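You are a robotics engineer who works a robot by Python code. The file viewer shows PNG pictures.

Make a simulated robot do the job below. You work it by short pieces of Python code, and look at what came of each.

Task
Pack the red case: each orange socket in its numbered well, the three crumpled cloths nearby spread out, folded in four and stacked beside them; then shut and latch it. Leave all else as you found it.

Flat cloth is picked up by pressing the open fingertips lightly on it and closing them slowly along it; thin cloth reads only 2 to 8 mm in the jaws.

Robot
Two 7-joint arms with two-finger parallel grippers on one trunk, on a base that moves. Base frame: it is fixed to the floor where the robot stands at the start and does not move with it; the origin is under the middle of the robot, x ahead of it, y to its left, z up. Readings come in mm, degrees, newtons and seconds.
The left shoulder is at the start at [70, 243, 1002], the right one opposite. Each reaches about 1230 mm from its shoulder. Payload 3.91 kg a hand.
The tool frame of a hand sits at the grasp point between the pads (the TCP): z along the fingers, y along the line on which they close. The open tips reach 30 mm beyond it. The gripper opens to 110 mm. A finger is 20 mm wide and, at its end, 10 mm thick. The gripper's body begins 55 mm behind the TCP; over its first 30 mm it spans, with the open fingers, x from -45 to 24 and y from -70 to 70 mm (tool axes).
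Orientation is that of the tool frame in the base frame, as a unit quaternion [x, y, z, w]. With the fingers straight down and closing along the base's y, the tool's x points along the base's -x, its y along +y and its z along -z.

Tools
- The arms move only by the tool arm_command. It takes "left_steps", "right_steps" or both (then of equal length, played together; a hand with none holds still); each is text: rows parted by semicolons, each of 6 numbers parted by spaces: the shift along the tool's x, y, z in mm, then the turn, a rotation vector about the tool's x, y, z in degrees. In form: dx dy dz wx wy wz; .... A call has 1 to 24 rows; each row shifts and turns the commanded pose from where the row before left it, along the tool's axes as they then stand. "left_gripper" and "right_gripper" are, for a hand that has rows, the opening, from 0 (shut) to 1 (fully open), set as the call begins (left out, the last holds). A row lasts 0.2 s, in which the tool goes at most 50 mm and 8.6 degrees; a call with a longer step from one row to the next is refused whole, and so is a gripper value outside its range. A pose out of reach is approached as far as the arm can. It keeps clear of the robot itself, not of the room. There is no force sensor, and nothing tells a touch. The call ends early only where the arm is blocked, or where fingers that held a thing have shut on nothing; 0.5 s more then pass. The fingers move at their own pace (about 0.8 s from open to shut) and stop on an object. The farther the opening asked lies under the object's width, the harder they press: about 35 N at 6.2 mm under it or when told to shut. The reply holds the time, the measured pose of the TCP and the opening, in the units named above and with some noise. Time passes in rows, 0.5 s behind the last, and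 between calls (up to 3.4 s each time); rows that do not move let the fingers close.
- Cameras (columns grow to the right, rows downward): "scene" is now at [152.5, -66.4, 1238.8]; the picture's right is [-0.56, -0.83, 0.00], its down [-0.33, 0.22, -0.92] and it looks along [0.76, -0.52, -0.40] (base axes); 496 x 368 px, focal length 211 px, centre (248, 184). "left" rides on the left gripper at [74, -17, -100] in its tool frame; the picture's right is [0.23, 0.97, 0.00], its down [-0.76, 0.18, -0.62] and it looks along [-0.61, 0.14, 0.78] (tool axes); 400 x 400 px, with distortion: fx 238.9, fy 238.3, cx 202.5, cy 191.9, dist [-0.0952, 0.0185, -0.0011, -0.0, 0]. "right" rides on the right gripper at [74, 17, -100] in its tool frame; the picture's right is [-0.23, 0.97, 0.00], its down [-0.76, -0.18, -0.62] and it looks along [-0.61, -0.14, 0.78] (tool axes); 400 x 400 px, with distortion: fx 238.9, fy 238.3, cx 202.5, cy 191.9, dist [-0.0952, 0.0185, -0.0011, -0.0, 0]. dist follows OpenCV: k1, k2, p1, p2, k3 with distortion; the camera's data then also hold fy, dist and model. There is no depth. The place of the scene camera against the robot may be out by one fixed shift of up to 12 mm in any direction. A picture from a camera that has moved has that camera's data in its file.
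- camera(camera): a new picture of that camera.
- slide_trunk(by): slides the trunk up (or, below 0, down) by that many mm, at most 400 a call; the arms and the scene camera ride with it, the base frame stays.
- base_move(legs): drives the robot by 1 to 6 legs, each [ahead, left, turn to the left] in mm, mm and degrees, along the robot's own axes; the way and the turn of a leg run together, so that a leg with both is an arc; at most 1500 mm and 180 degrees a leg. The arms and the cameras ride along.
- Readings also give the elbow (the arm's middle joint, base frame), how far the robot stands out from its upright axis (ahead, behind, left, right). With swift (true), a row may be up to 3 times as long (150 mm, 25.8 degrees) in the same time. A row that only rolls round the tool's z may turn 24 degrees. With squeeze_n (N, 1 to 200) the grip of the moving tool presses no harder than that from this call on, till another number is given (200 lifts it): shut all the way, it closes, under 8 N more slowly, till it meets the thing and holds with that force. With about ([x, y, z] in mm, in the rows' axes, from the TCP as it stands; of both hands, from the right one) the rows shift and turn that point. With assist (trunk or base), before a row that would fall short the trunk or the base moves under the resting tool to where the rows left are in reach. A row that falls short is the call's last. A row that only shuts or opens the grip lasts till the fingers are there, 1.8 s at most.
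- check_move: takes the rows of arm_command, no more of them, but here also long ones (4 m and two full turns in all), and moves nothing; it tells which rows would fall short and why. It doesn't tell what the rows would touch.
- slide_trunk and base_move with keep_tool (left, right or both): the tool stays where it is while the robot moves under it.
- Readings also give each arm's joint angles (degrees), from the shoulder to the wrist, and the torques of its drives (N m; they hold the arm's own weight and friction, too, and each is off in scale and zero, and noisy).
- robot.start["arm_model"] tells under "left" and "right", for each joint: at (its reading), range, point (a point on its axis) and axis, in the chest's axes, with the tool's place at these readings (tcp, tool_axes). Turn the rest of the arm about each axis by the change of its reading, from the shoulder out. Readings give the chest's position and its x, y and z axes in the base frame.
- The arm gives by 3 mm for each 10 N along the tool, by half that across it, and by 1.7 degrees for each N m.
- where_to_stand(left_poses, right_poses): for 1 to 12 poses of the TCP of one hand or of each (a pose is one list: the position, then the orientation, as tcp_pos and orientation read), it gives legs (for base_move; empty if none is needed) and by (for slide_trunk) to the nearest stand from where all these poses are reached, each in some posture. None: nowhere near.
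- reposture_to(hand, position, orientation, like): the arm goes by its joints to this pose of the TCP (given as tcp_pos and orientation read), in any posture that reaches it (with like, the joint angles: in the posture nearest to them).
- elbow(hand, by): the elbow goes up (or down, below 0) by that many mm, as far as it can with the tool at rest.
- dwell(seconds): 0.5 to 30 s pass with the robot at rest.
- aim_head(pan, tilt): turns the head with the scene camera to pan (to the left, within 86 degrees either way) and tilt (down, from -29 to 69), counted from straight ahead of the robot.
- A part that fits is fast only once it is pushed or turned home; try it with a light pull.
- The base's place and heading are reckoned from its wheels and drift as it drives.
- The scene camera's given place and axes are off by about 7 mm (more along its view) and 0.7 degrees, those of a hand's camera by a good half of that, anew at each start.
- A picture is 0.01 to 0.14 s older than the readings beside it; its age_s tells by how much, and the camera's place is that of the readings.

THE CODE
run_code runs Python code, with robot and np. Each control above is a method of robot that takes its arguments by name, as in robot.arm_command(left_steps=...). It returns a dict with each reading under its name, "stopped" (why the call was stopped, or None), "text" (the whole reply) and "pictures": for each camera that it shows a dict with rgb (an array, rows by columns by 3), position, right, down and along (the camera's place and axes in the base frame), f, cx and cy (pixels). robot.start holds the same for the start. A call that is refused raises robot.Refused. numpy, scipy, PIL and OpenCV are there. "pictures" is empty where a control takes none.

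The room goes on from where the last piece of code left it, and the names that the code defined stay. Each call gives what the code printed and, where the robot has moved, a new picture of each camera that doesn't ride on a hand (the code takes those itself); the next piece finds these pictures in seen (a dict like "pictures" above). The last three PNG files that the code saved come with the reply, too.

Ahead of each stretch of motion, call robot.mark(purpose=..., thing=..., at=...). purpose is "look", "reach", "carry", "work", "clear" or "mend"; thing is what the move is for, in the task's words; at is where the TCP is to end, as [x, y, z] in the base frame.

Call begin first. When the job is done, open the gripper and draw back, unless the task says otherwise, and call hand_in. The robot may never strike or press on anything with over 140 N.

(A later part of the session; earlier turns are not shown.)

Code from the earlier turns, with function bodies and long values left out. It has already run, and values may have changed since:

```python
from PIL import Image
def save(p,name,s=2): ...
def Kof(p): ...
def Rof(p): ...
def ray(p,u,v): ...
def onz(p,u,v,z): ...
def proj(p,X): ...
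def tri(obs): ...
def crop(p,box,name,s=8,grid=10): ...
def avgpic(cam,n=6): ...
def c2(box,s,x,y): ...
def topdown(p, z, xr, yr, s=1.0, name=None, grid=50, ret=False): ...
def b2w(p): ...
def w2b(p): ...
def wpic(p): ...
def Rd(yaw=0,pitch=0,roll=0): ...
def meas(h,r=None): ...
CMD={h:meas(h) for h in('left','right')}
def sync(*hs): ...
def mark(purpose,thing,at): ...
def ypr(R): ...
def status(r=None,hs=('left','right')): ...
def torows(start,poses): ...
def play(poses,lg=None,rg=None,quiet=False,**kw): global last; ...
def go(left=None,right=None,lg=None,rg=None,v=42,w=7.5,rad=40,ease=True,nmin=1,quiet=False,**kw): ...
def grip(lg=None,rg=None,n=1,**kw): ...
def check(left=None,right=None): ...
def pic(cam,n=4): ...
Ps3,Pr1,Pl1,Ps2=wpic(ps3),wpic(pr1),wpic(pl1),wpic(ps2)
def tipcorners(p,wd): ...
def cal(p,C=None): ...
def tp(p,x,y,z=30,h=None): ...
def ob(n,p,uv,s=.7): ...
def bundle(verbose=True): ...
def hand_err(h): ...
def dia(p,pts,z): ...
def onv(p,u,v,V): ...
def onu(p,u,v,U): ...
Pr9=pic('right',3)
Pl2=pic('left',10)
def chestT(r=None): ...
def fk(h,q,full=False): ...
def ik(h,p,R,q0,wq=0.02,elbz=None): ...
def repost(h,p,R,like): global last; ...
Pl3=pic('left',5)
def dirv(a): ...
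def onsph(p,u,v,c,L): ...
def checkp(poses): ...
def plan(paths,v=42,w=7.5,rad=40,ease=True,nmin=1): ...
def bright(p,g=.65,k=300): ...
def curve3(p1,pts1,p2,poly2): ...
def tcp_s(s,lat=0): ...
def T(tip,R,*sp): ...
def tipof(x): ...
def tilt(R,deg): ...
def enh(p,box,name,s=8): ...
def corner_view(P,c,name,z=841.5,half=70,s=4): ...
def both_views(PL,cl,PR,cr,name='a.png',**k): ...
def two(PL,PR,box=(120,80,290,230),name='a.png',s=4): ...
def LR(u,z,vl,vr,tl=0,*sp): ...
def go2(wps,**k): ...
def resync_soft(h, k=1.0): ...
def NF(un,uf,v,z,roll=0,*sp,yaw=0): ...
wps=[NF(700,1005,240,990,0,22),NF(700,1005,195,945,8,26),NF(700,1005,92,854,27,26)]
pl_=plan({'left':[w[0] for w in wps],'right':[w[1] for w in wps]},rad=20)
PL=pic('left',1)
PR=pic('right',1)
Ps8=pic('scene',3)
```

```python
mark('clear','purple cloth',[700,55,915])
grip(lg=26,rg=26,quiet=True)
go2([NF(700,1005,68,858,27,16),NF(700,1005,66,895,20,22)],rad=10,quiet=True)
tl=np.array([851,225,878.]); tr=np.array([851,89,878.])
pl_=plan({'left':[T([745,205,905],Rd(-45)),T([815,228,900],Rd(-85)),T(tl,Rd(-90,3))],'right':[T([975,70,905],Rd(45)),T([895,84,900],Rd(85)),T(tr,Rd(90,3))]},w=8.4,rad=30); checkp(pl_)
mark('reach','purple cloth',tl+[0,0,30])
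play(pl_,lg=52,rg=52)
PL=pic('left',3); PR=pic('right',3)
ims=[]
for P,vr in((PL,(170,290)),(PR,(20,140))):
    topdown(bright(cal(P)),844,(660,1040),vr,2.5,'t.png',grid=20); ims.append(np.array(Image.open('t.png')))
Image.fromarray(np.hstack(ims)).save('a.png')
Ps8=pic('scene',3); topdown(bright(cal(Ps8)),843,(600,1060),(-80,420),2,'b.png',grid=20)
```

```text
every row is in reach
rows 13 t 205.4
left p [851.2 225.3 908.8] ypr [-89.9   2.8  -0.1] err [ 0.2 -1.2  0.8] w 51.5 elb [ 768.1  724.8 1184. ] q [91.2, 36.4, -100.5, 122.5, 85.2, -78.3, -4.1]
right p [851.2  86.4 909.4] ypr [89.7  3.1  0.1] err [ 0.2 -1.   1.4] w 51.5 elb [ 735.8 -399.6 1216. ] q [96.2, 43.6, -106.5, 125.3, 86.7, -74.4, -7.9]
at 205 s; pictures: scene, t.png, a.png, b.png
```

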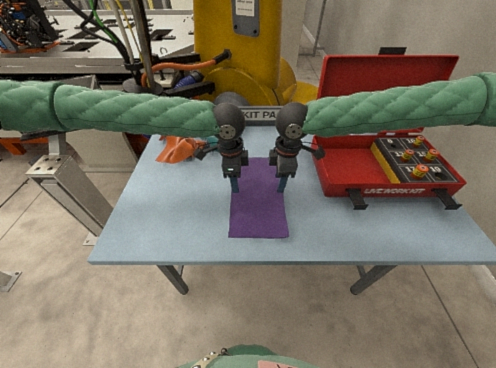

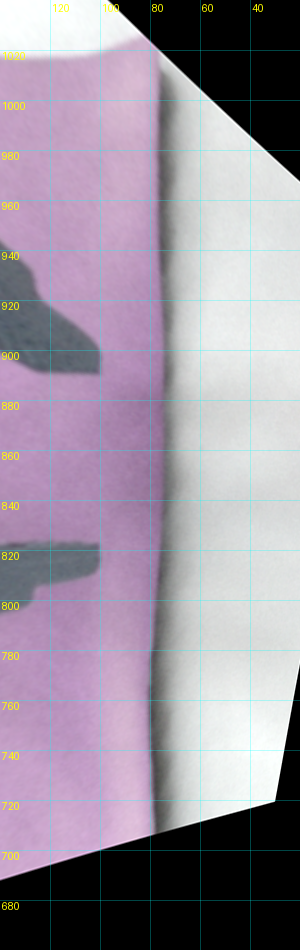

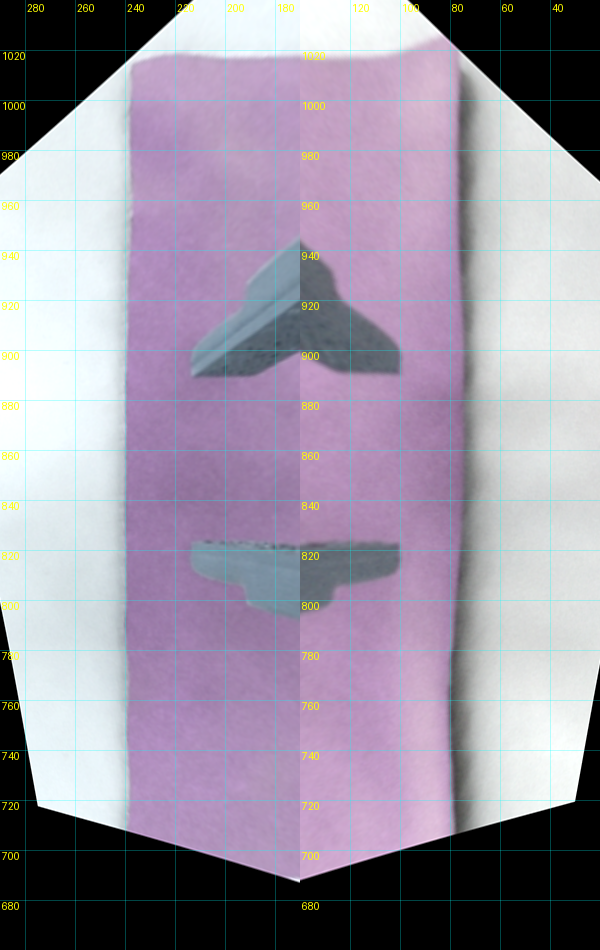

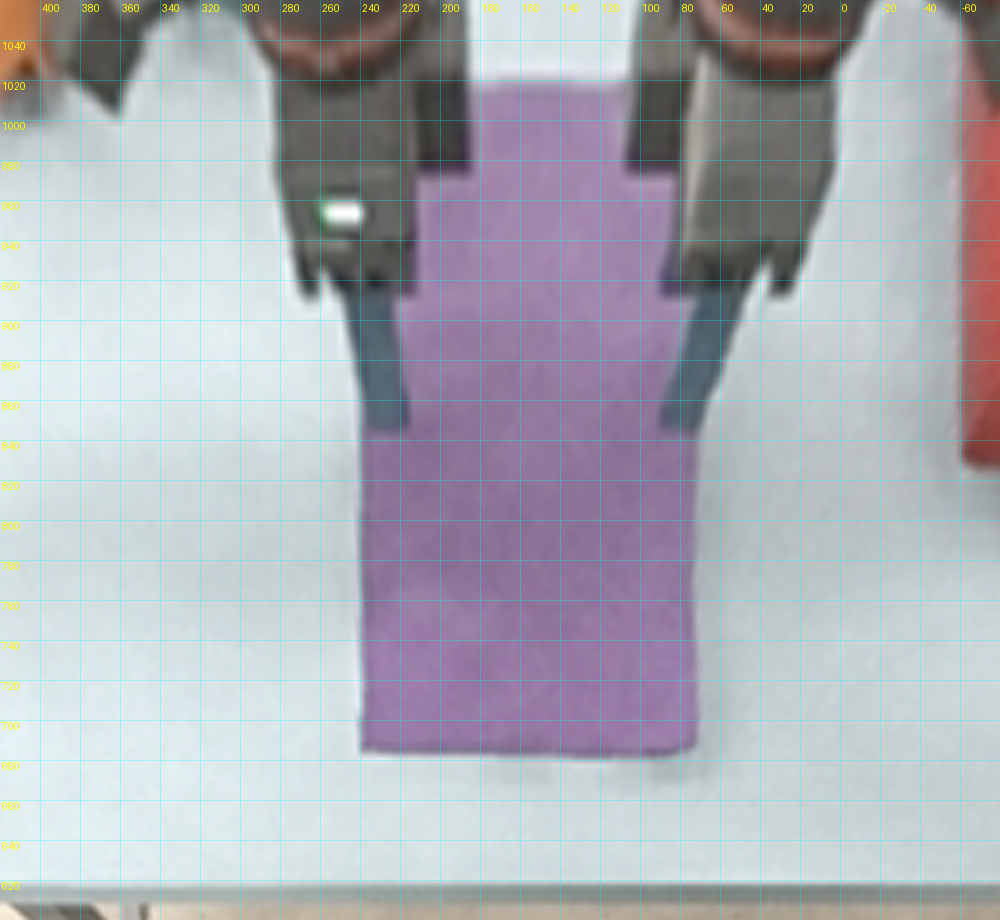

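```python
for h,e in(('left',[0,-.8,.3]),('right',[0,-.6,.5])): CMD[h]=(CMD[h][0]+e,CMD[h][1])
mark('work','purple cloth',[851,221,870])
go2([LR(851,853,221,89,0,20),LR(851,840,221,89,0,9)],lg=60,rg=60,rad=3)
grip(lg=0,rg=0,squeeze_n=25)
PL=pic('left',2); PR=pic('right',2); two(PL,PR,(100,60,320,230))
```

```text
rows 4 t 206.6
left p [851.  220.9 872.9] ypr [-89.9  -0.    0. ] err [-0.  -0.1  2.9] w 59.5 elb [ 779.   707.3 1172. ] q [89.7, 34.3, -103.3, 120.9, 82.3, -78.5, -2.9]
right p [850.7  88.3 872. ] ypr [89.6  0.2  0.2] err [-0.3 -0.7  2. ] w 59.5 elb [ 748.5 -386.1 1200. ] q [93.9, 41.6, -108.6, 124.0, 82.9, -74.9, -6.4]
rows 1 t 209.6
left p [852.  220.8 874.4] ypr [-89.8   0.4  -0.3] err [ 1.  -0.2  4.4] w 3.4 elb [ 778.1  708.4 1171. ] q [89.6, 34.4, -103.0, 120.8, 82.7, -78.4, -3.2]
right p [850.8  88.8 872. ] ypr [89.8 -0.  -0.2] err [-0.2 -0.2  2. ] w 4.3 elb [ 748.6 -385.1 1200. ] q [93.9, 41.5, -108.6, 124.0, 82.7, -75.1, -6.2]
at 210 s; pictures: scene, a.png
```

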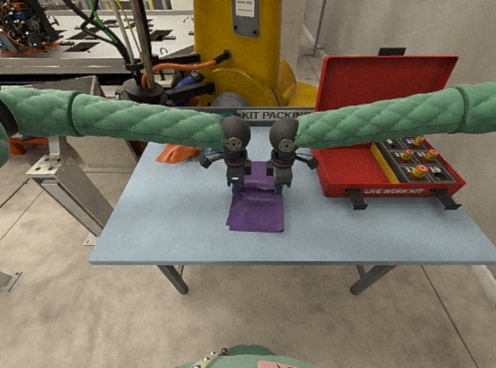

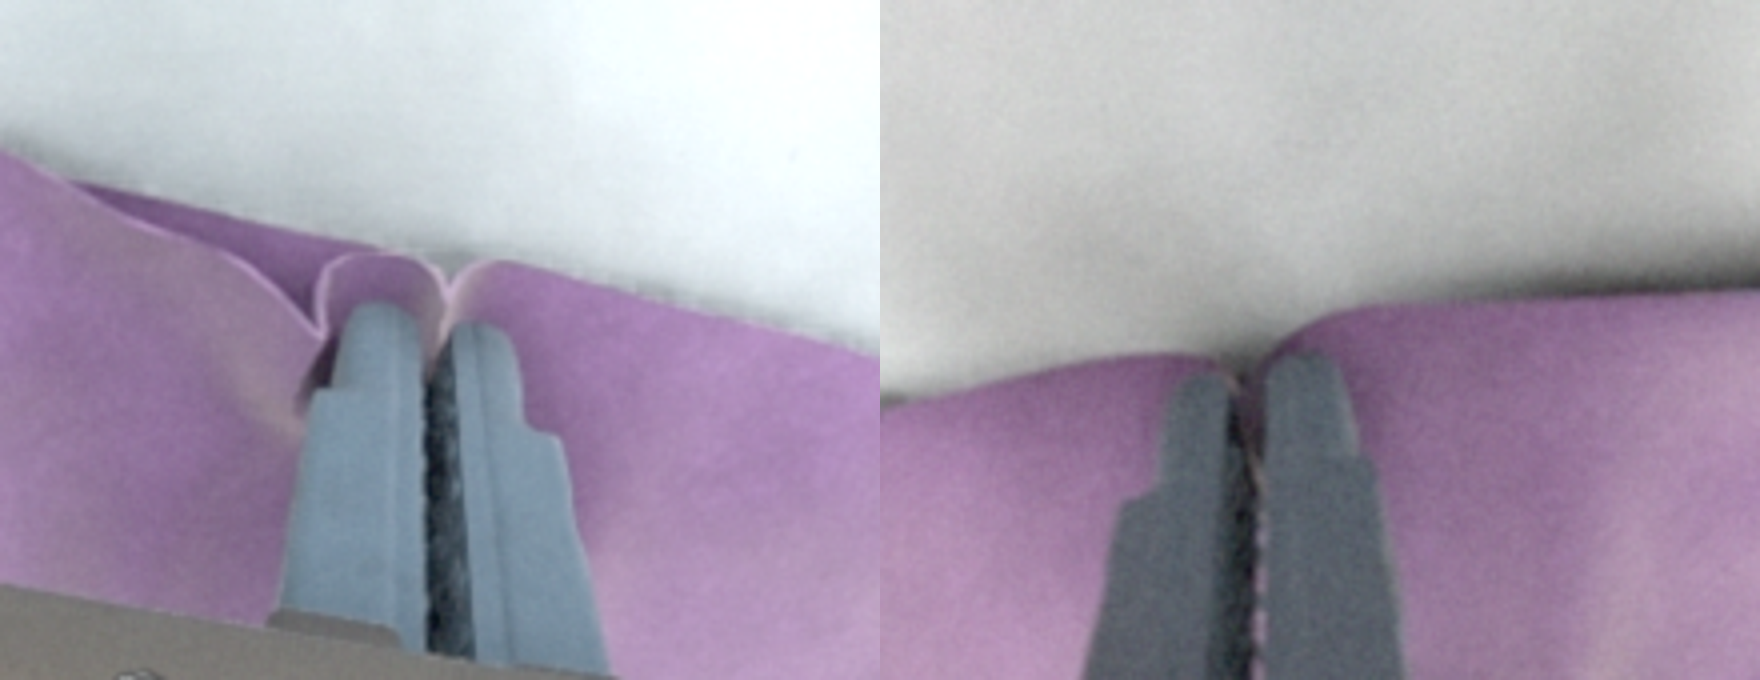

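```python
Ps8=pic('scene',6); topdown(bright(cal(Ps8)),843,(660,1060),(20,300),3,'b.png',grid=20)
PL=pic('left',6); crop(bright(PL),(0,30,400,240),'a.png',4,20)
topdown(bright(cal(PL)),843,(680,1020),(150,290),3,'c.png',grid=20)
```

```text
at 210 s; pictures: b.png, a.png, c.png
```

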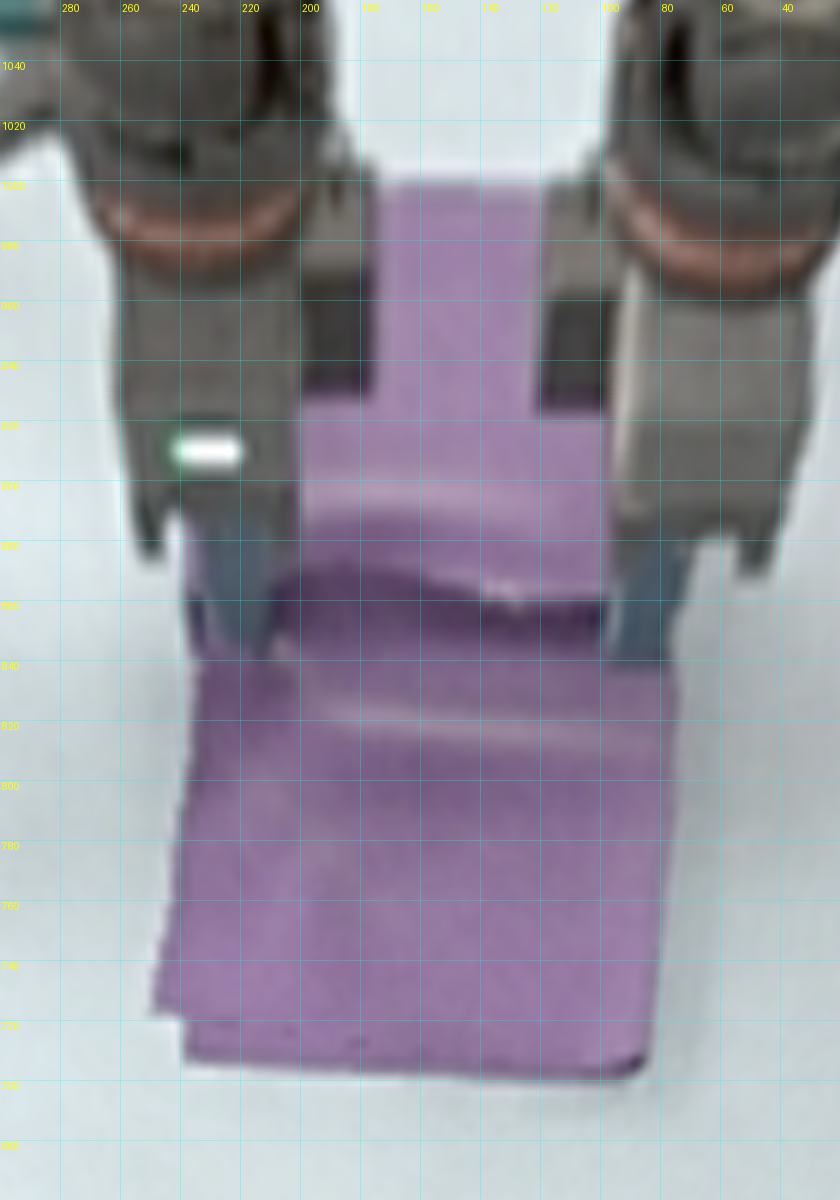

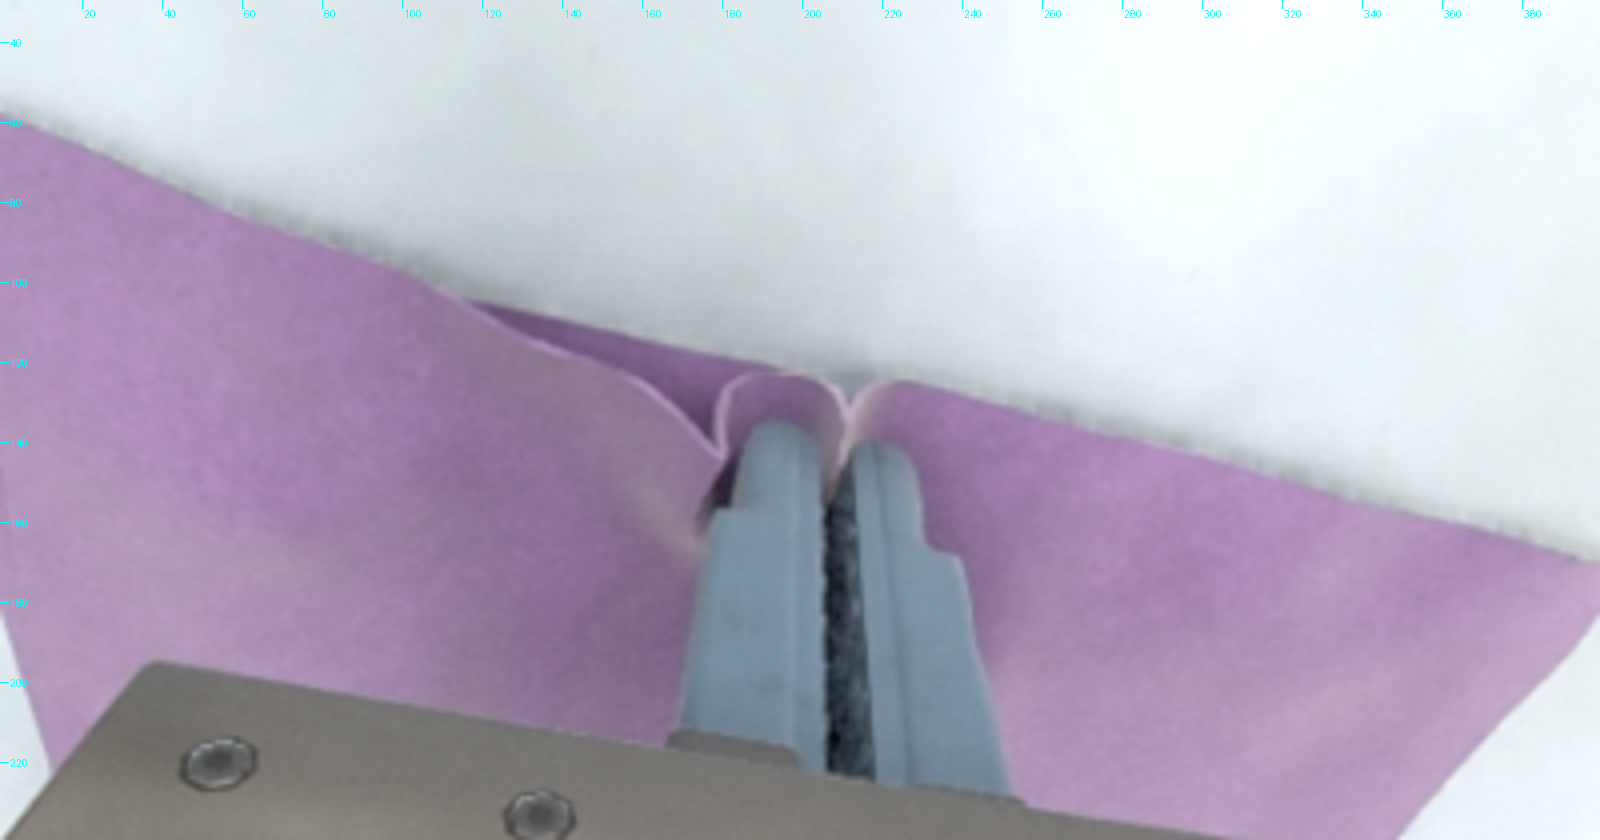

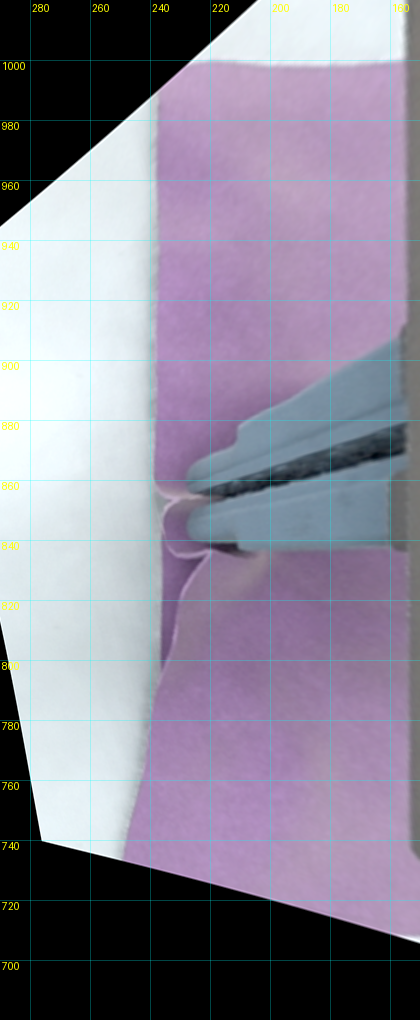

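```python
VL,VR=-116,-248
wps=[LR(858,960,215,83,0,28),LR(900,1082,150,18,5,36),LR(1020,1082,VL+10,VR+10,18,36),LR(1056,1010,VL,VR,22,25)]
pl_=plan({'left':[w[0] for w in wps],'right':[w[1] for w in wps]},rad=60,ease='soft'); print(len(pl_['left'])); checkp(pl_)
```

```text
23
every row is in reach
at 210 s; pictures: scene
```

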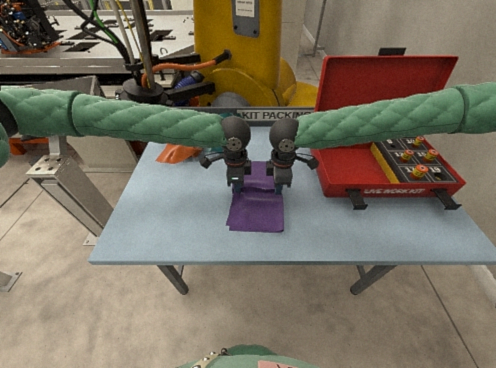

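```python
mark('carry','purple cloth',[900,150,1112])
go2([LR(858,960,215,83,0,28),LR(900,1082,150,18,5,36)],rad=60,ease='soft')
Ps8=pic('scene',1); crop(bright(Ps8),(210,70,340,190),'a.png',7)
PL=pic('left',1); PR=pic('right',1); two(PL,PR,(60,0,360,240),'b.png',3)
```

```text
rows 13 t 213.4
left p [ 898.2  149.7 1111.9] ypr [-90.1   0.    4.8] err [ 0.9 -0.3  0. ] w 2.8 elb [ 794.8  647.  1304. ] q [104.3, 27.2, -91.6, 113.5, 98.2, -88.8, -4.4]
right p [ 896.7   17.5 1112.4] ypr [89.8  0.  -4.7] err [-0.7 -0.5  0.5] w 4.3 elb [ 676.1 -442.7 1310. ] q [110.6, 49.8, -99.1, 122.0, 99.8, -87.2, -18.1]
at 214 s; pictures: scene, a.png, b.png
```

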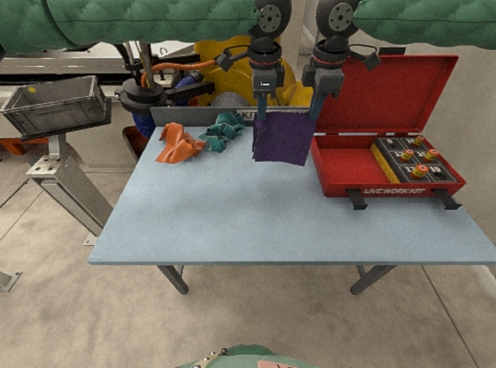

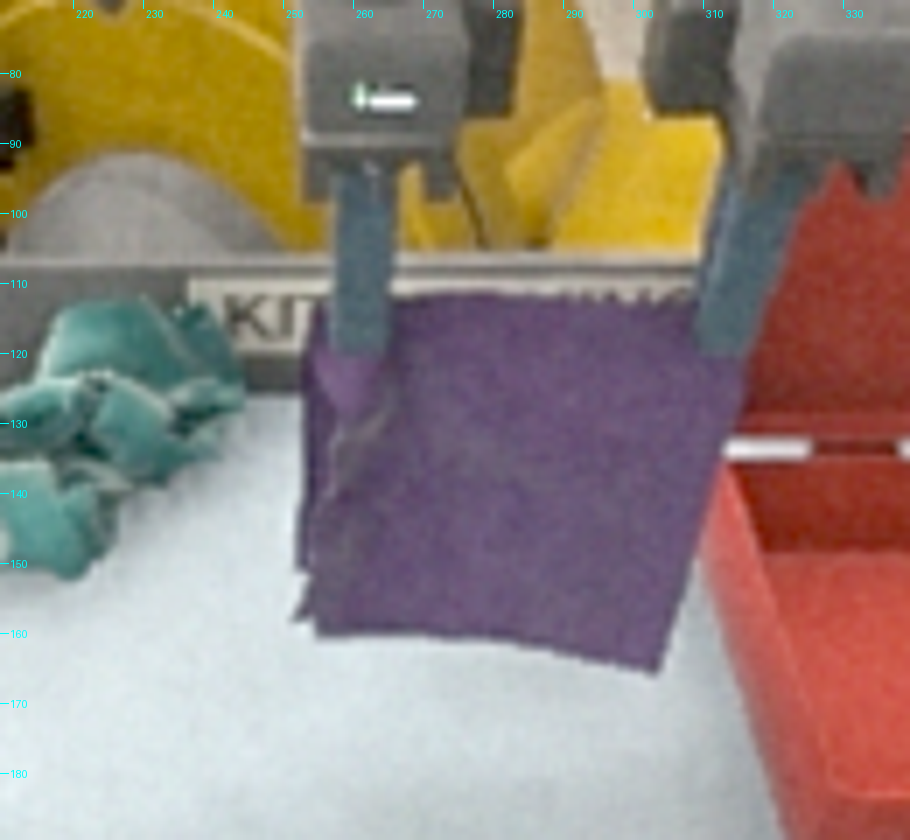

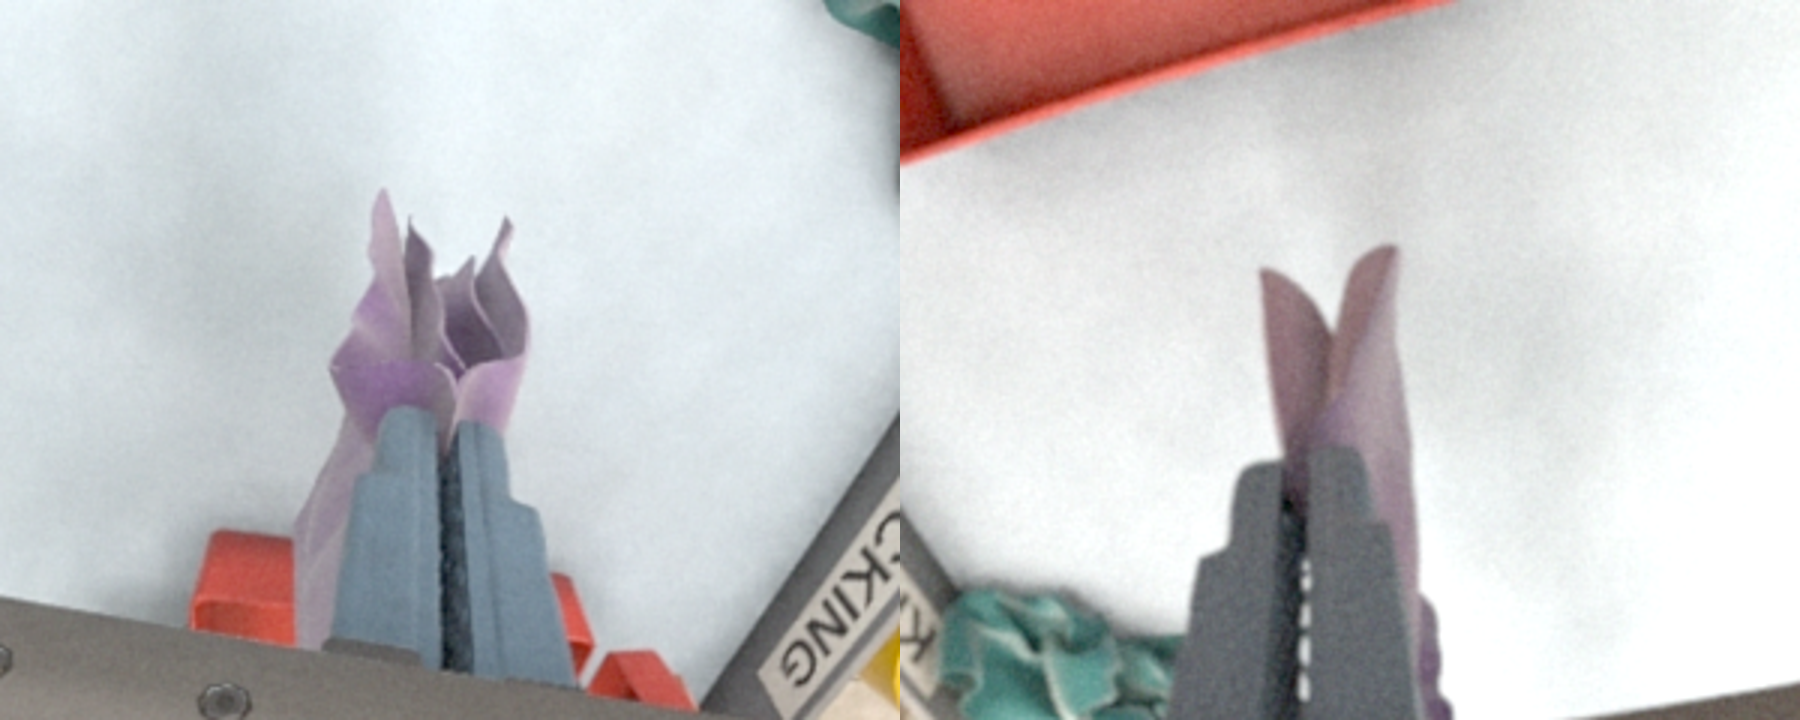

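```python
cs=cal(pic('scene',2)); cl=cal(pic('left',2)); cr=cal(pic('right',2))
print(tri([(cs,303.3,165.5),(cr,225,82)]),tri([(cs,251.5,158.5),(cl,188,62)]),tri([(cs,254.7,160.3),(cl,196.7,71.5)]))
print('floor',[onz(cal(Pr9),*uv,843) for uv in [(365,152),(283,170)]])
mark('carry','purple cloth',[1050,VL,1045])
go2([LR(985,1080,VL+6,VR+6,15,32),LR(1060,1020,VL,VR,20,22)],rad=45,ease='soft')
Ps8=pic('scene',1); crop(bright(Ps8),(270,50,420,200),'a.png',6)
PL=pic('left',1); PR=pic('right',1); two(PL,PR,(60,0,360,240),'b.png',3)
```

```text
(array([878.9,  13.9, 930.2]), [0.3, 0.3]) (array([890.2, 172.6, 948.8]), [0.2, 0.2]) (array([902.6, 162. , 930.6]), [0.1, 0.1])
floor [array([1069.6,  -67.3,  843. ]), array([1076.3, -222.9,  843. ])]
rows 17 t 218.8
left p [1049.3 -115.9 1048.3] ypr [-90.1  -0.1  19.6] err [-0.4  0.1  0.1] w 2.8 elb [ 843.6  372.  1281.9] q [101.3, -2.6, -98.2, 78.5, 82.8, -80.2, -8.3]
right p [1048.9 -248.  1048.5] ypr [ 89.8   0.2 -20. ] err [-0.8  0.   0.3] w 4.3 elb [ 566. -535. 1237.] q [104.5, 66.4, -102.0, 106.6, 82.2, -74.2, -47.8]
at 219 s; pictures: scene, a.png, b.png
```

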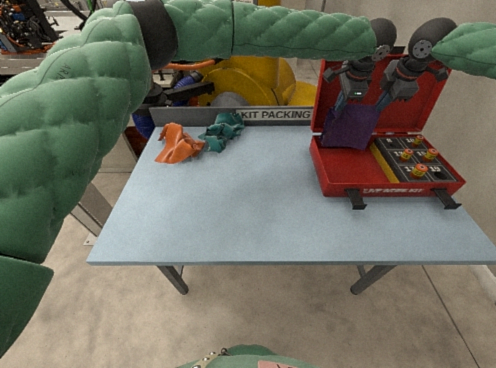

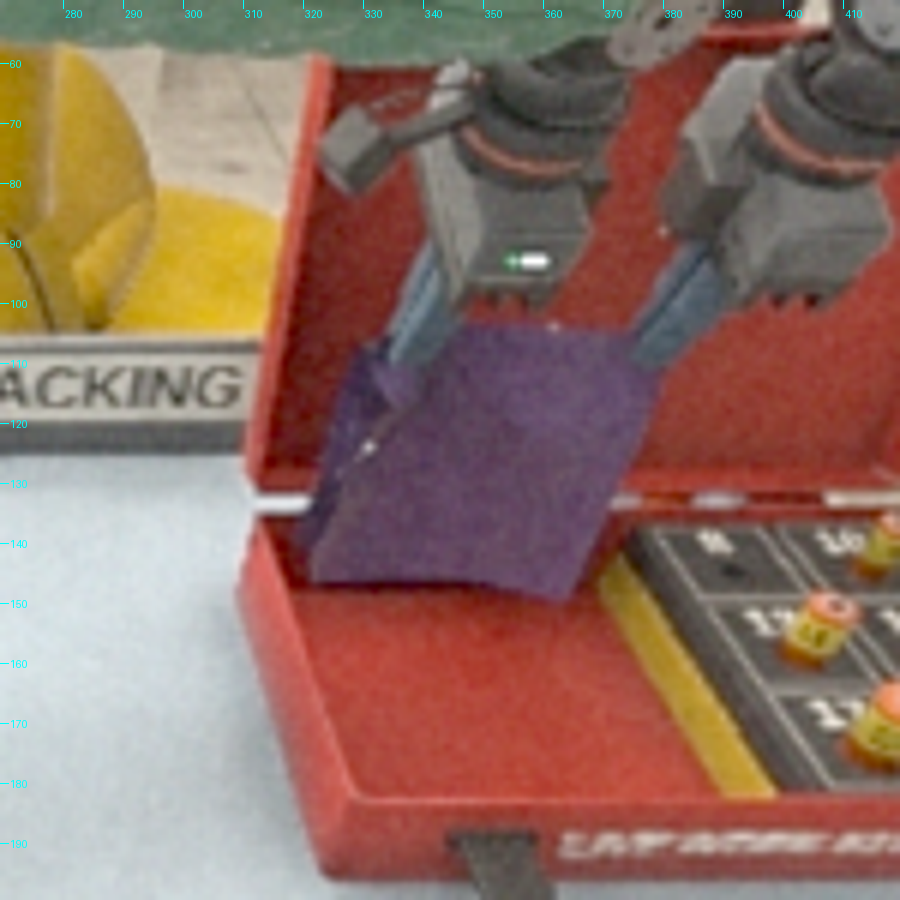

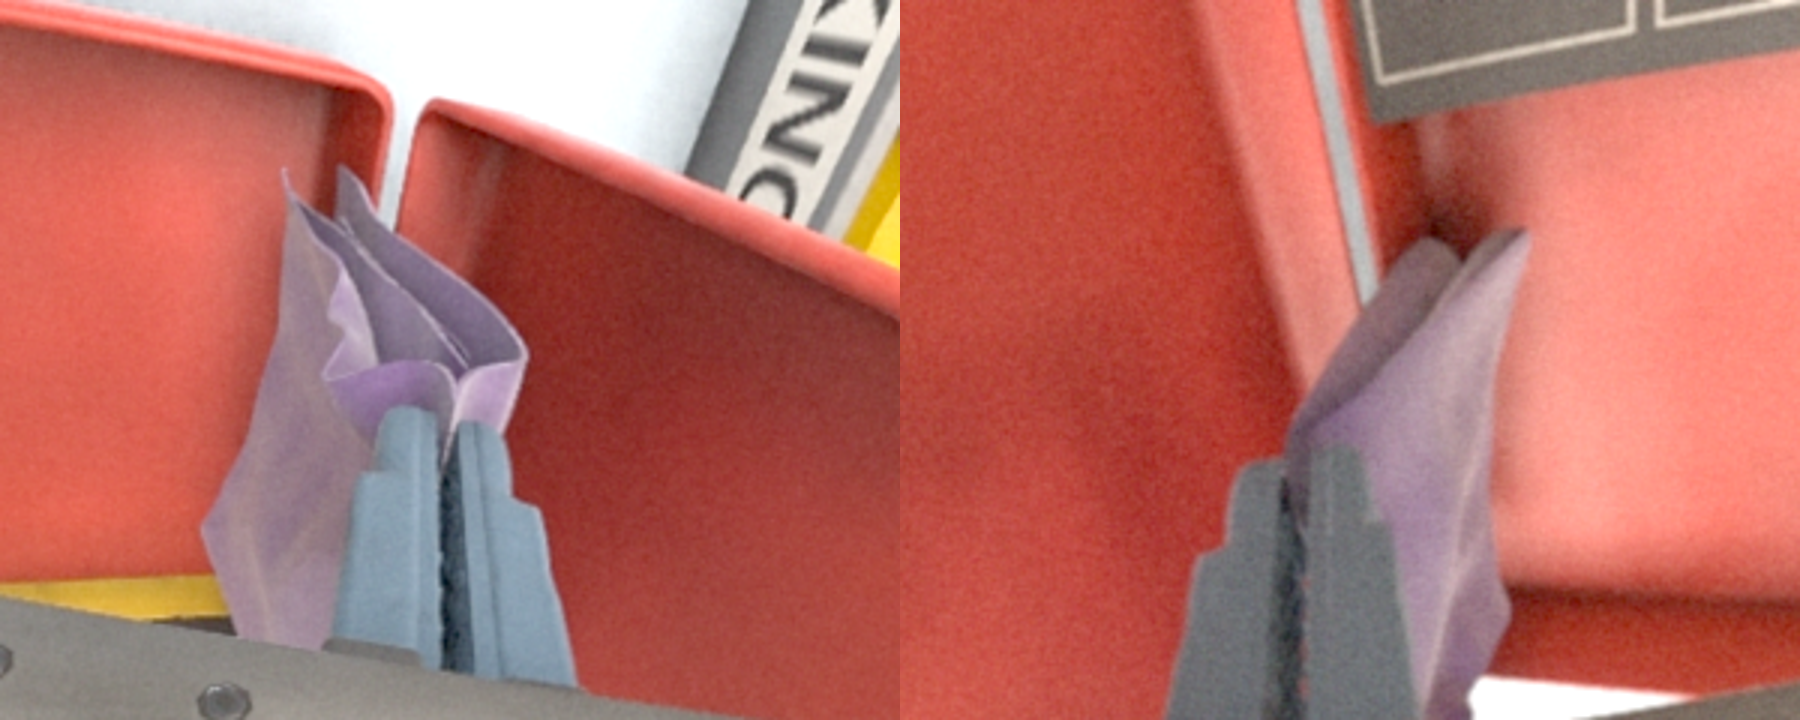

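```python
VL,VR=-119,-251
mark('carry','purple cloth',[880,VL,886])
go2([LR(1057,1002,VL,VR,20,12),LR(1015,978,VL,VR,20,18),LR(972,938,VL,VR,20,24),LR(890,859,VL,VR,20,24)],rad=12)
Ps8=pic('scene',2); crop(bright(Ps8),(290,90,420,210),'a.png',7)
PL=pic('left',1); PR=pic('right',1); two(PL,PR,(0,0,400,240),'b.png',2)
```

```text
rows 13 t 222.2
left p [ 880.  -118.2  888.1] ypr [-90.2  -0.   19.7] err [0.2 0.8 0.9] w 2.8 elb [ 850.9  366.  1215. ] q [94.6, -3.4, -105.9, 97.8, 72.1, -77.5, 14.8]
right p [ 878.7 -250.6  888.4] ypr [ 89.8   0.2 -19.8] err [-1.   0.4  1.2] w 4.3 elb [ 450.4 -582.2 1181. ] q [94.8, 80.1, -108.7, 126.8, 65.5, -65.4, -36.8]
at 222 s; pictures: scene, a.png, b.png
```

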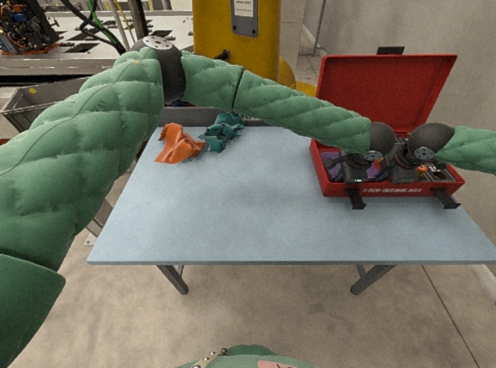

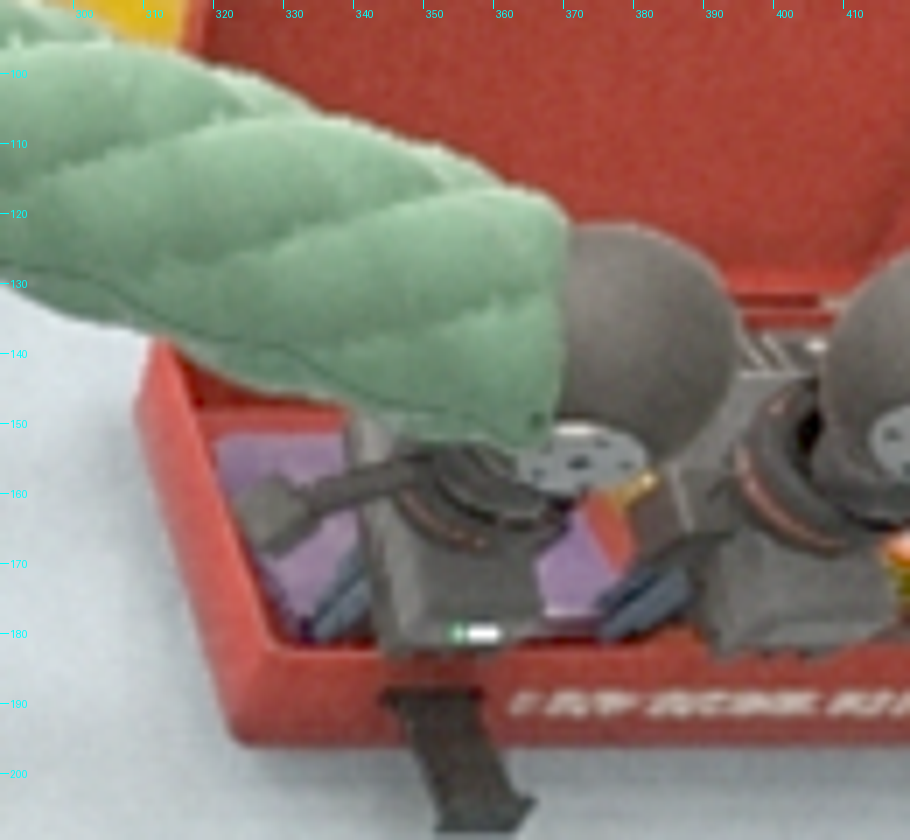

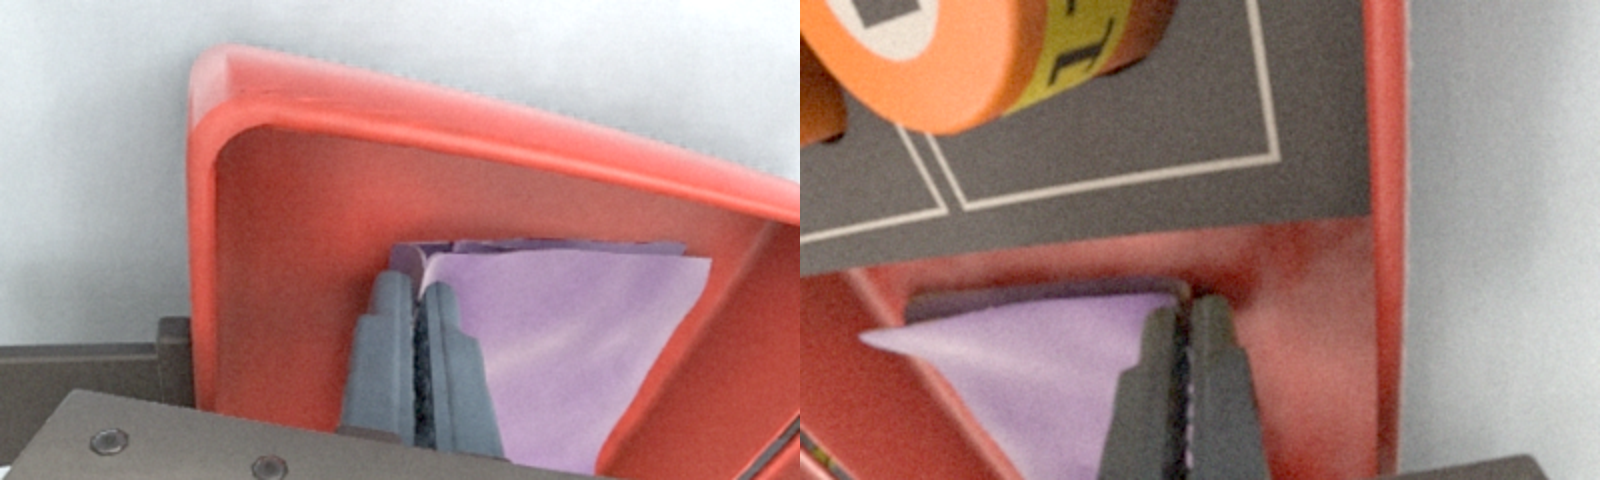

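```python
mark('clear','purple cloth',[880,VL,1010])
grip(lg=24,rg=24,quiet=True)
go2([LR(876,880,VL,VR,14,14),LR(872,930,VL,VR,8,22),LR(900,1000,VL+25,VR+10,0,30)],rad=15)
PL=pic('left',3); PR=pic('right',3)
ims=[]
for P in (PL,PR):
    topdown(bright(cal(P)),850,(810,1100),(-320,-40),2.5,'t.png',grid=20); ims.append(np.array(Image.open('t.png')))
Image.fromarray(np.hstack(ims)).save('a.png')
Ps8=pic('scene',3); crop(bright(Ps8),(290,90,420,210),'b.png',7)
```

```text
rows 8 t 224.9
left p [ 900.4  -93.8 1031.1] ypr [-90.4   0.1  -0.2] err [0.4 0.2 1.1] w 23.9 elb [ 851.5  411.3 1251. ] q [97.4, 1.6, -92.9, 92.3, 96.9, -86.6, -0.5]
right p [ 898.9 -240.6 1031.6] ypr [89.9  0.2 -0. ] err [-1.1  0.4  1.6] w 24.2 elb [ 508.3 -562.1 1228. ] q [106.2, 73.1, -103.2, 118.2, 94.7, -89.6, -44.8]
at 225 s; pictures: scene, t.png, a.png, b.png
```

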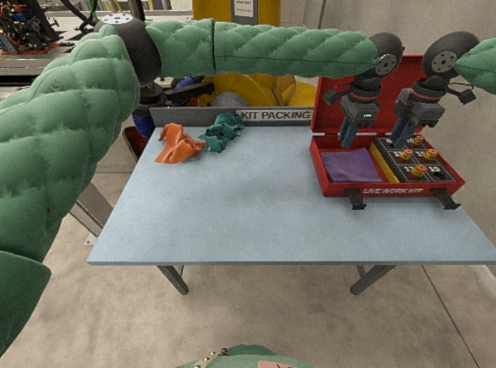

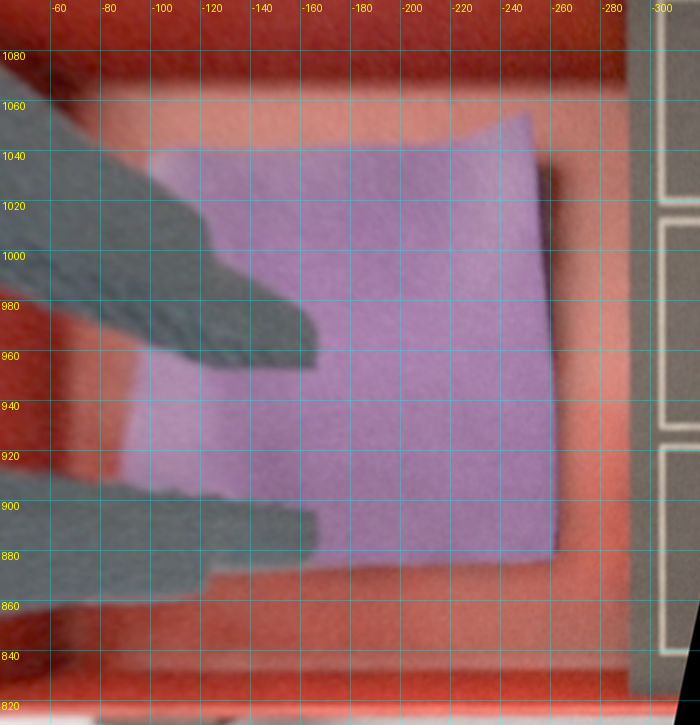

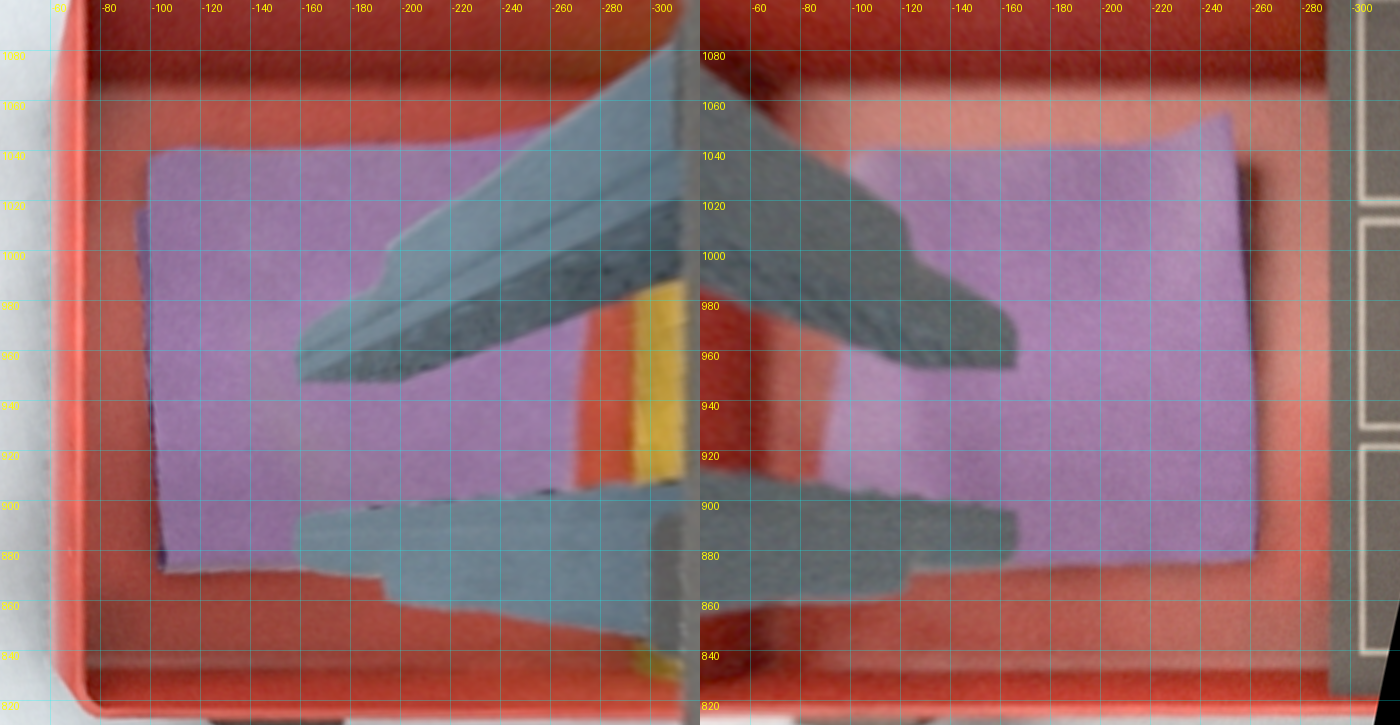

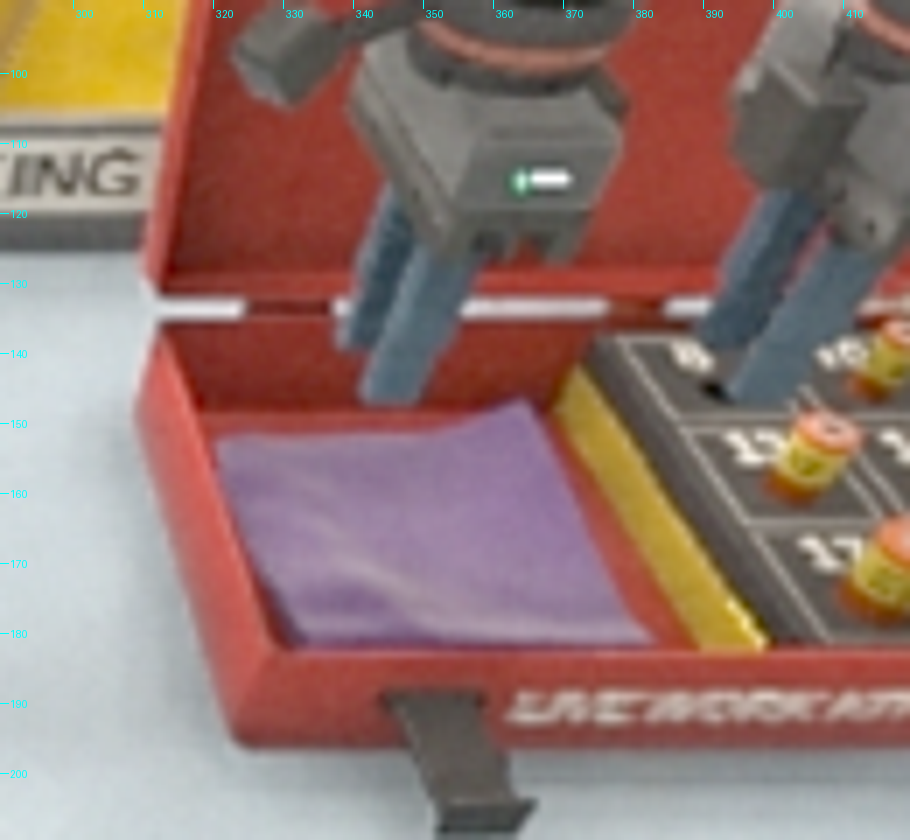

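```python
def around(P,X,half,s):
    c=cal(P); u,v=proj(c,X)[0]; u,v=int(u),int(v); box=(u-half,v-half,u+half,v+half); crop(bright(P,.8,280),box,'t.png',s); return np.array(Image.open('t.png')),box
Ps9=pic('scene',10)
ims=[around(P,[1140,548,860],h,s) for P,h,s in((Pl3,30,8),(Pl2,30,8),(Pl1,30,8),(Ps9,20,12),(Ps3,20,12),(Ps2,20,12))]
print([b for i,b in ims]); ims=[i for i,b in ims]
Image.fromarray(np.vstack([np.hstack(ims[:3]),np.hstack(ims[3:])])).save('a.png')
crop(bright(Pl3,.8,280),(115,115,235,230),'b.png',8)
```

```text
[(179, 171, 239, 231), (300, 132, 360, 192), (340, 186, 400, 246), (139, 115, 179, 155), (11, 152, 51, 192), (195, 141, 235, 181)]
at 225 s; pictures: t.png, a.png, b.png
```

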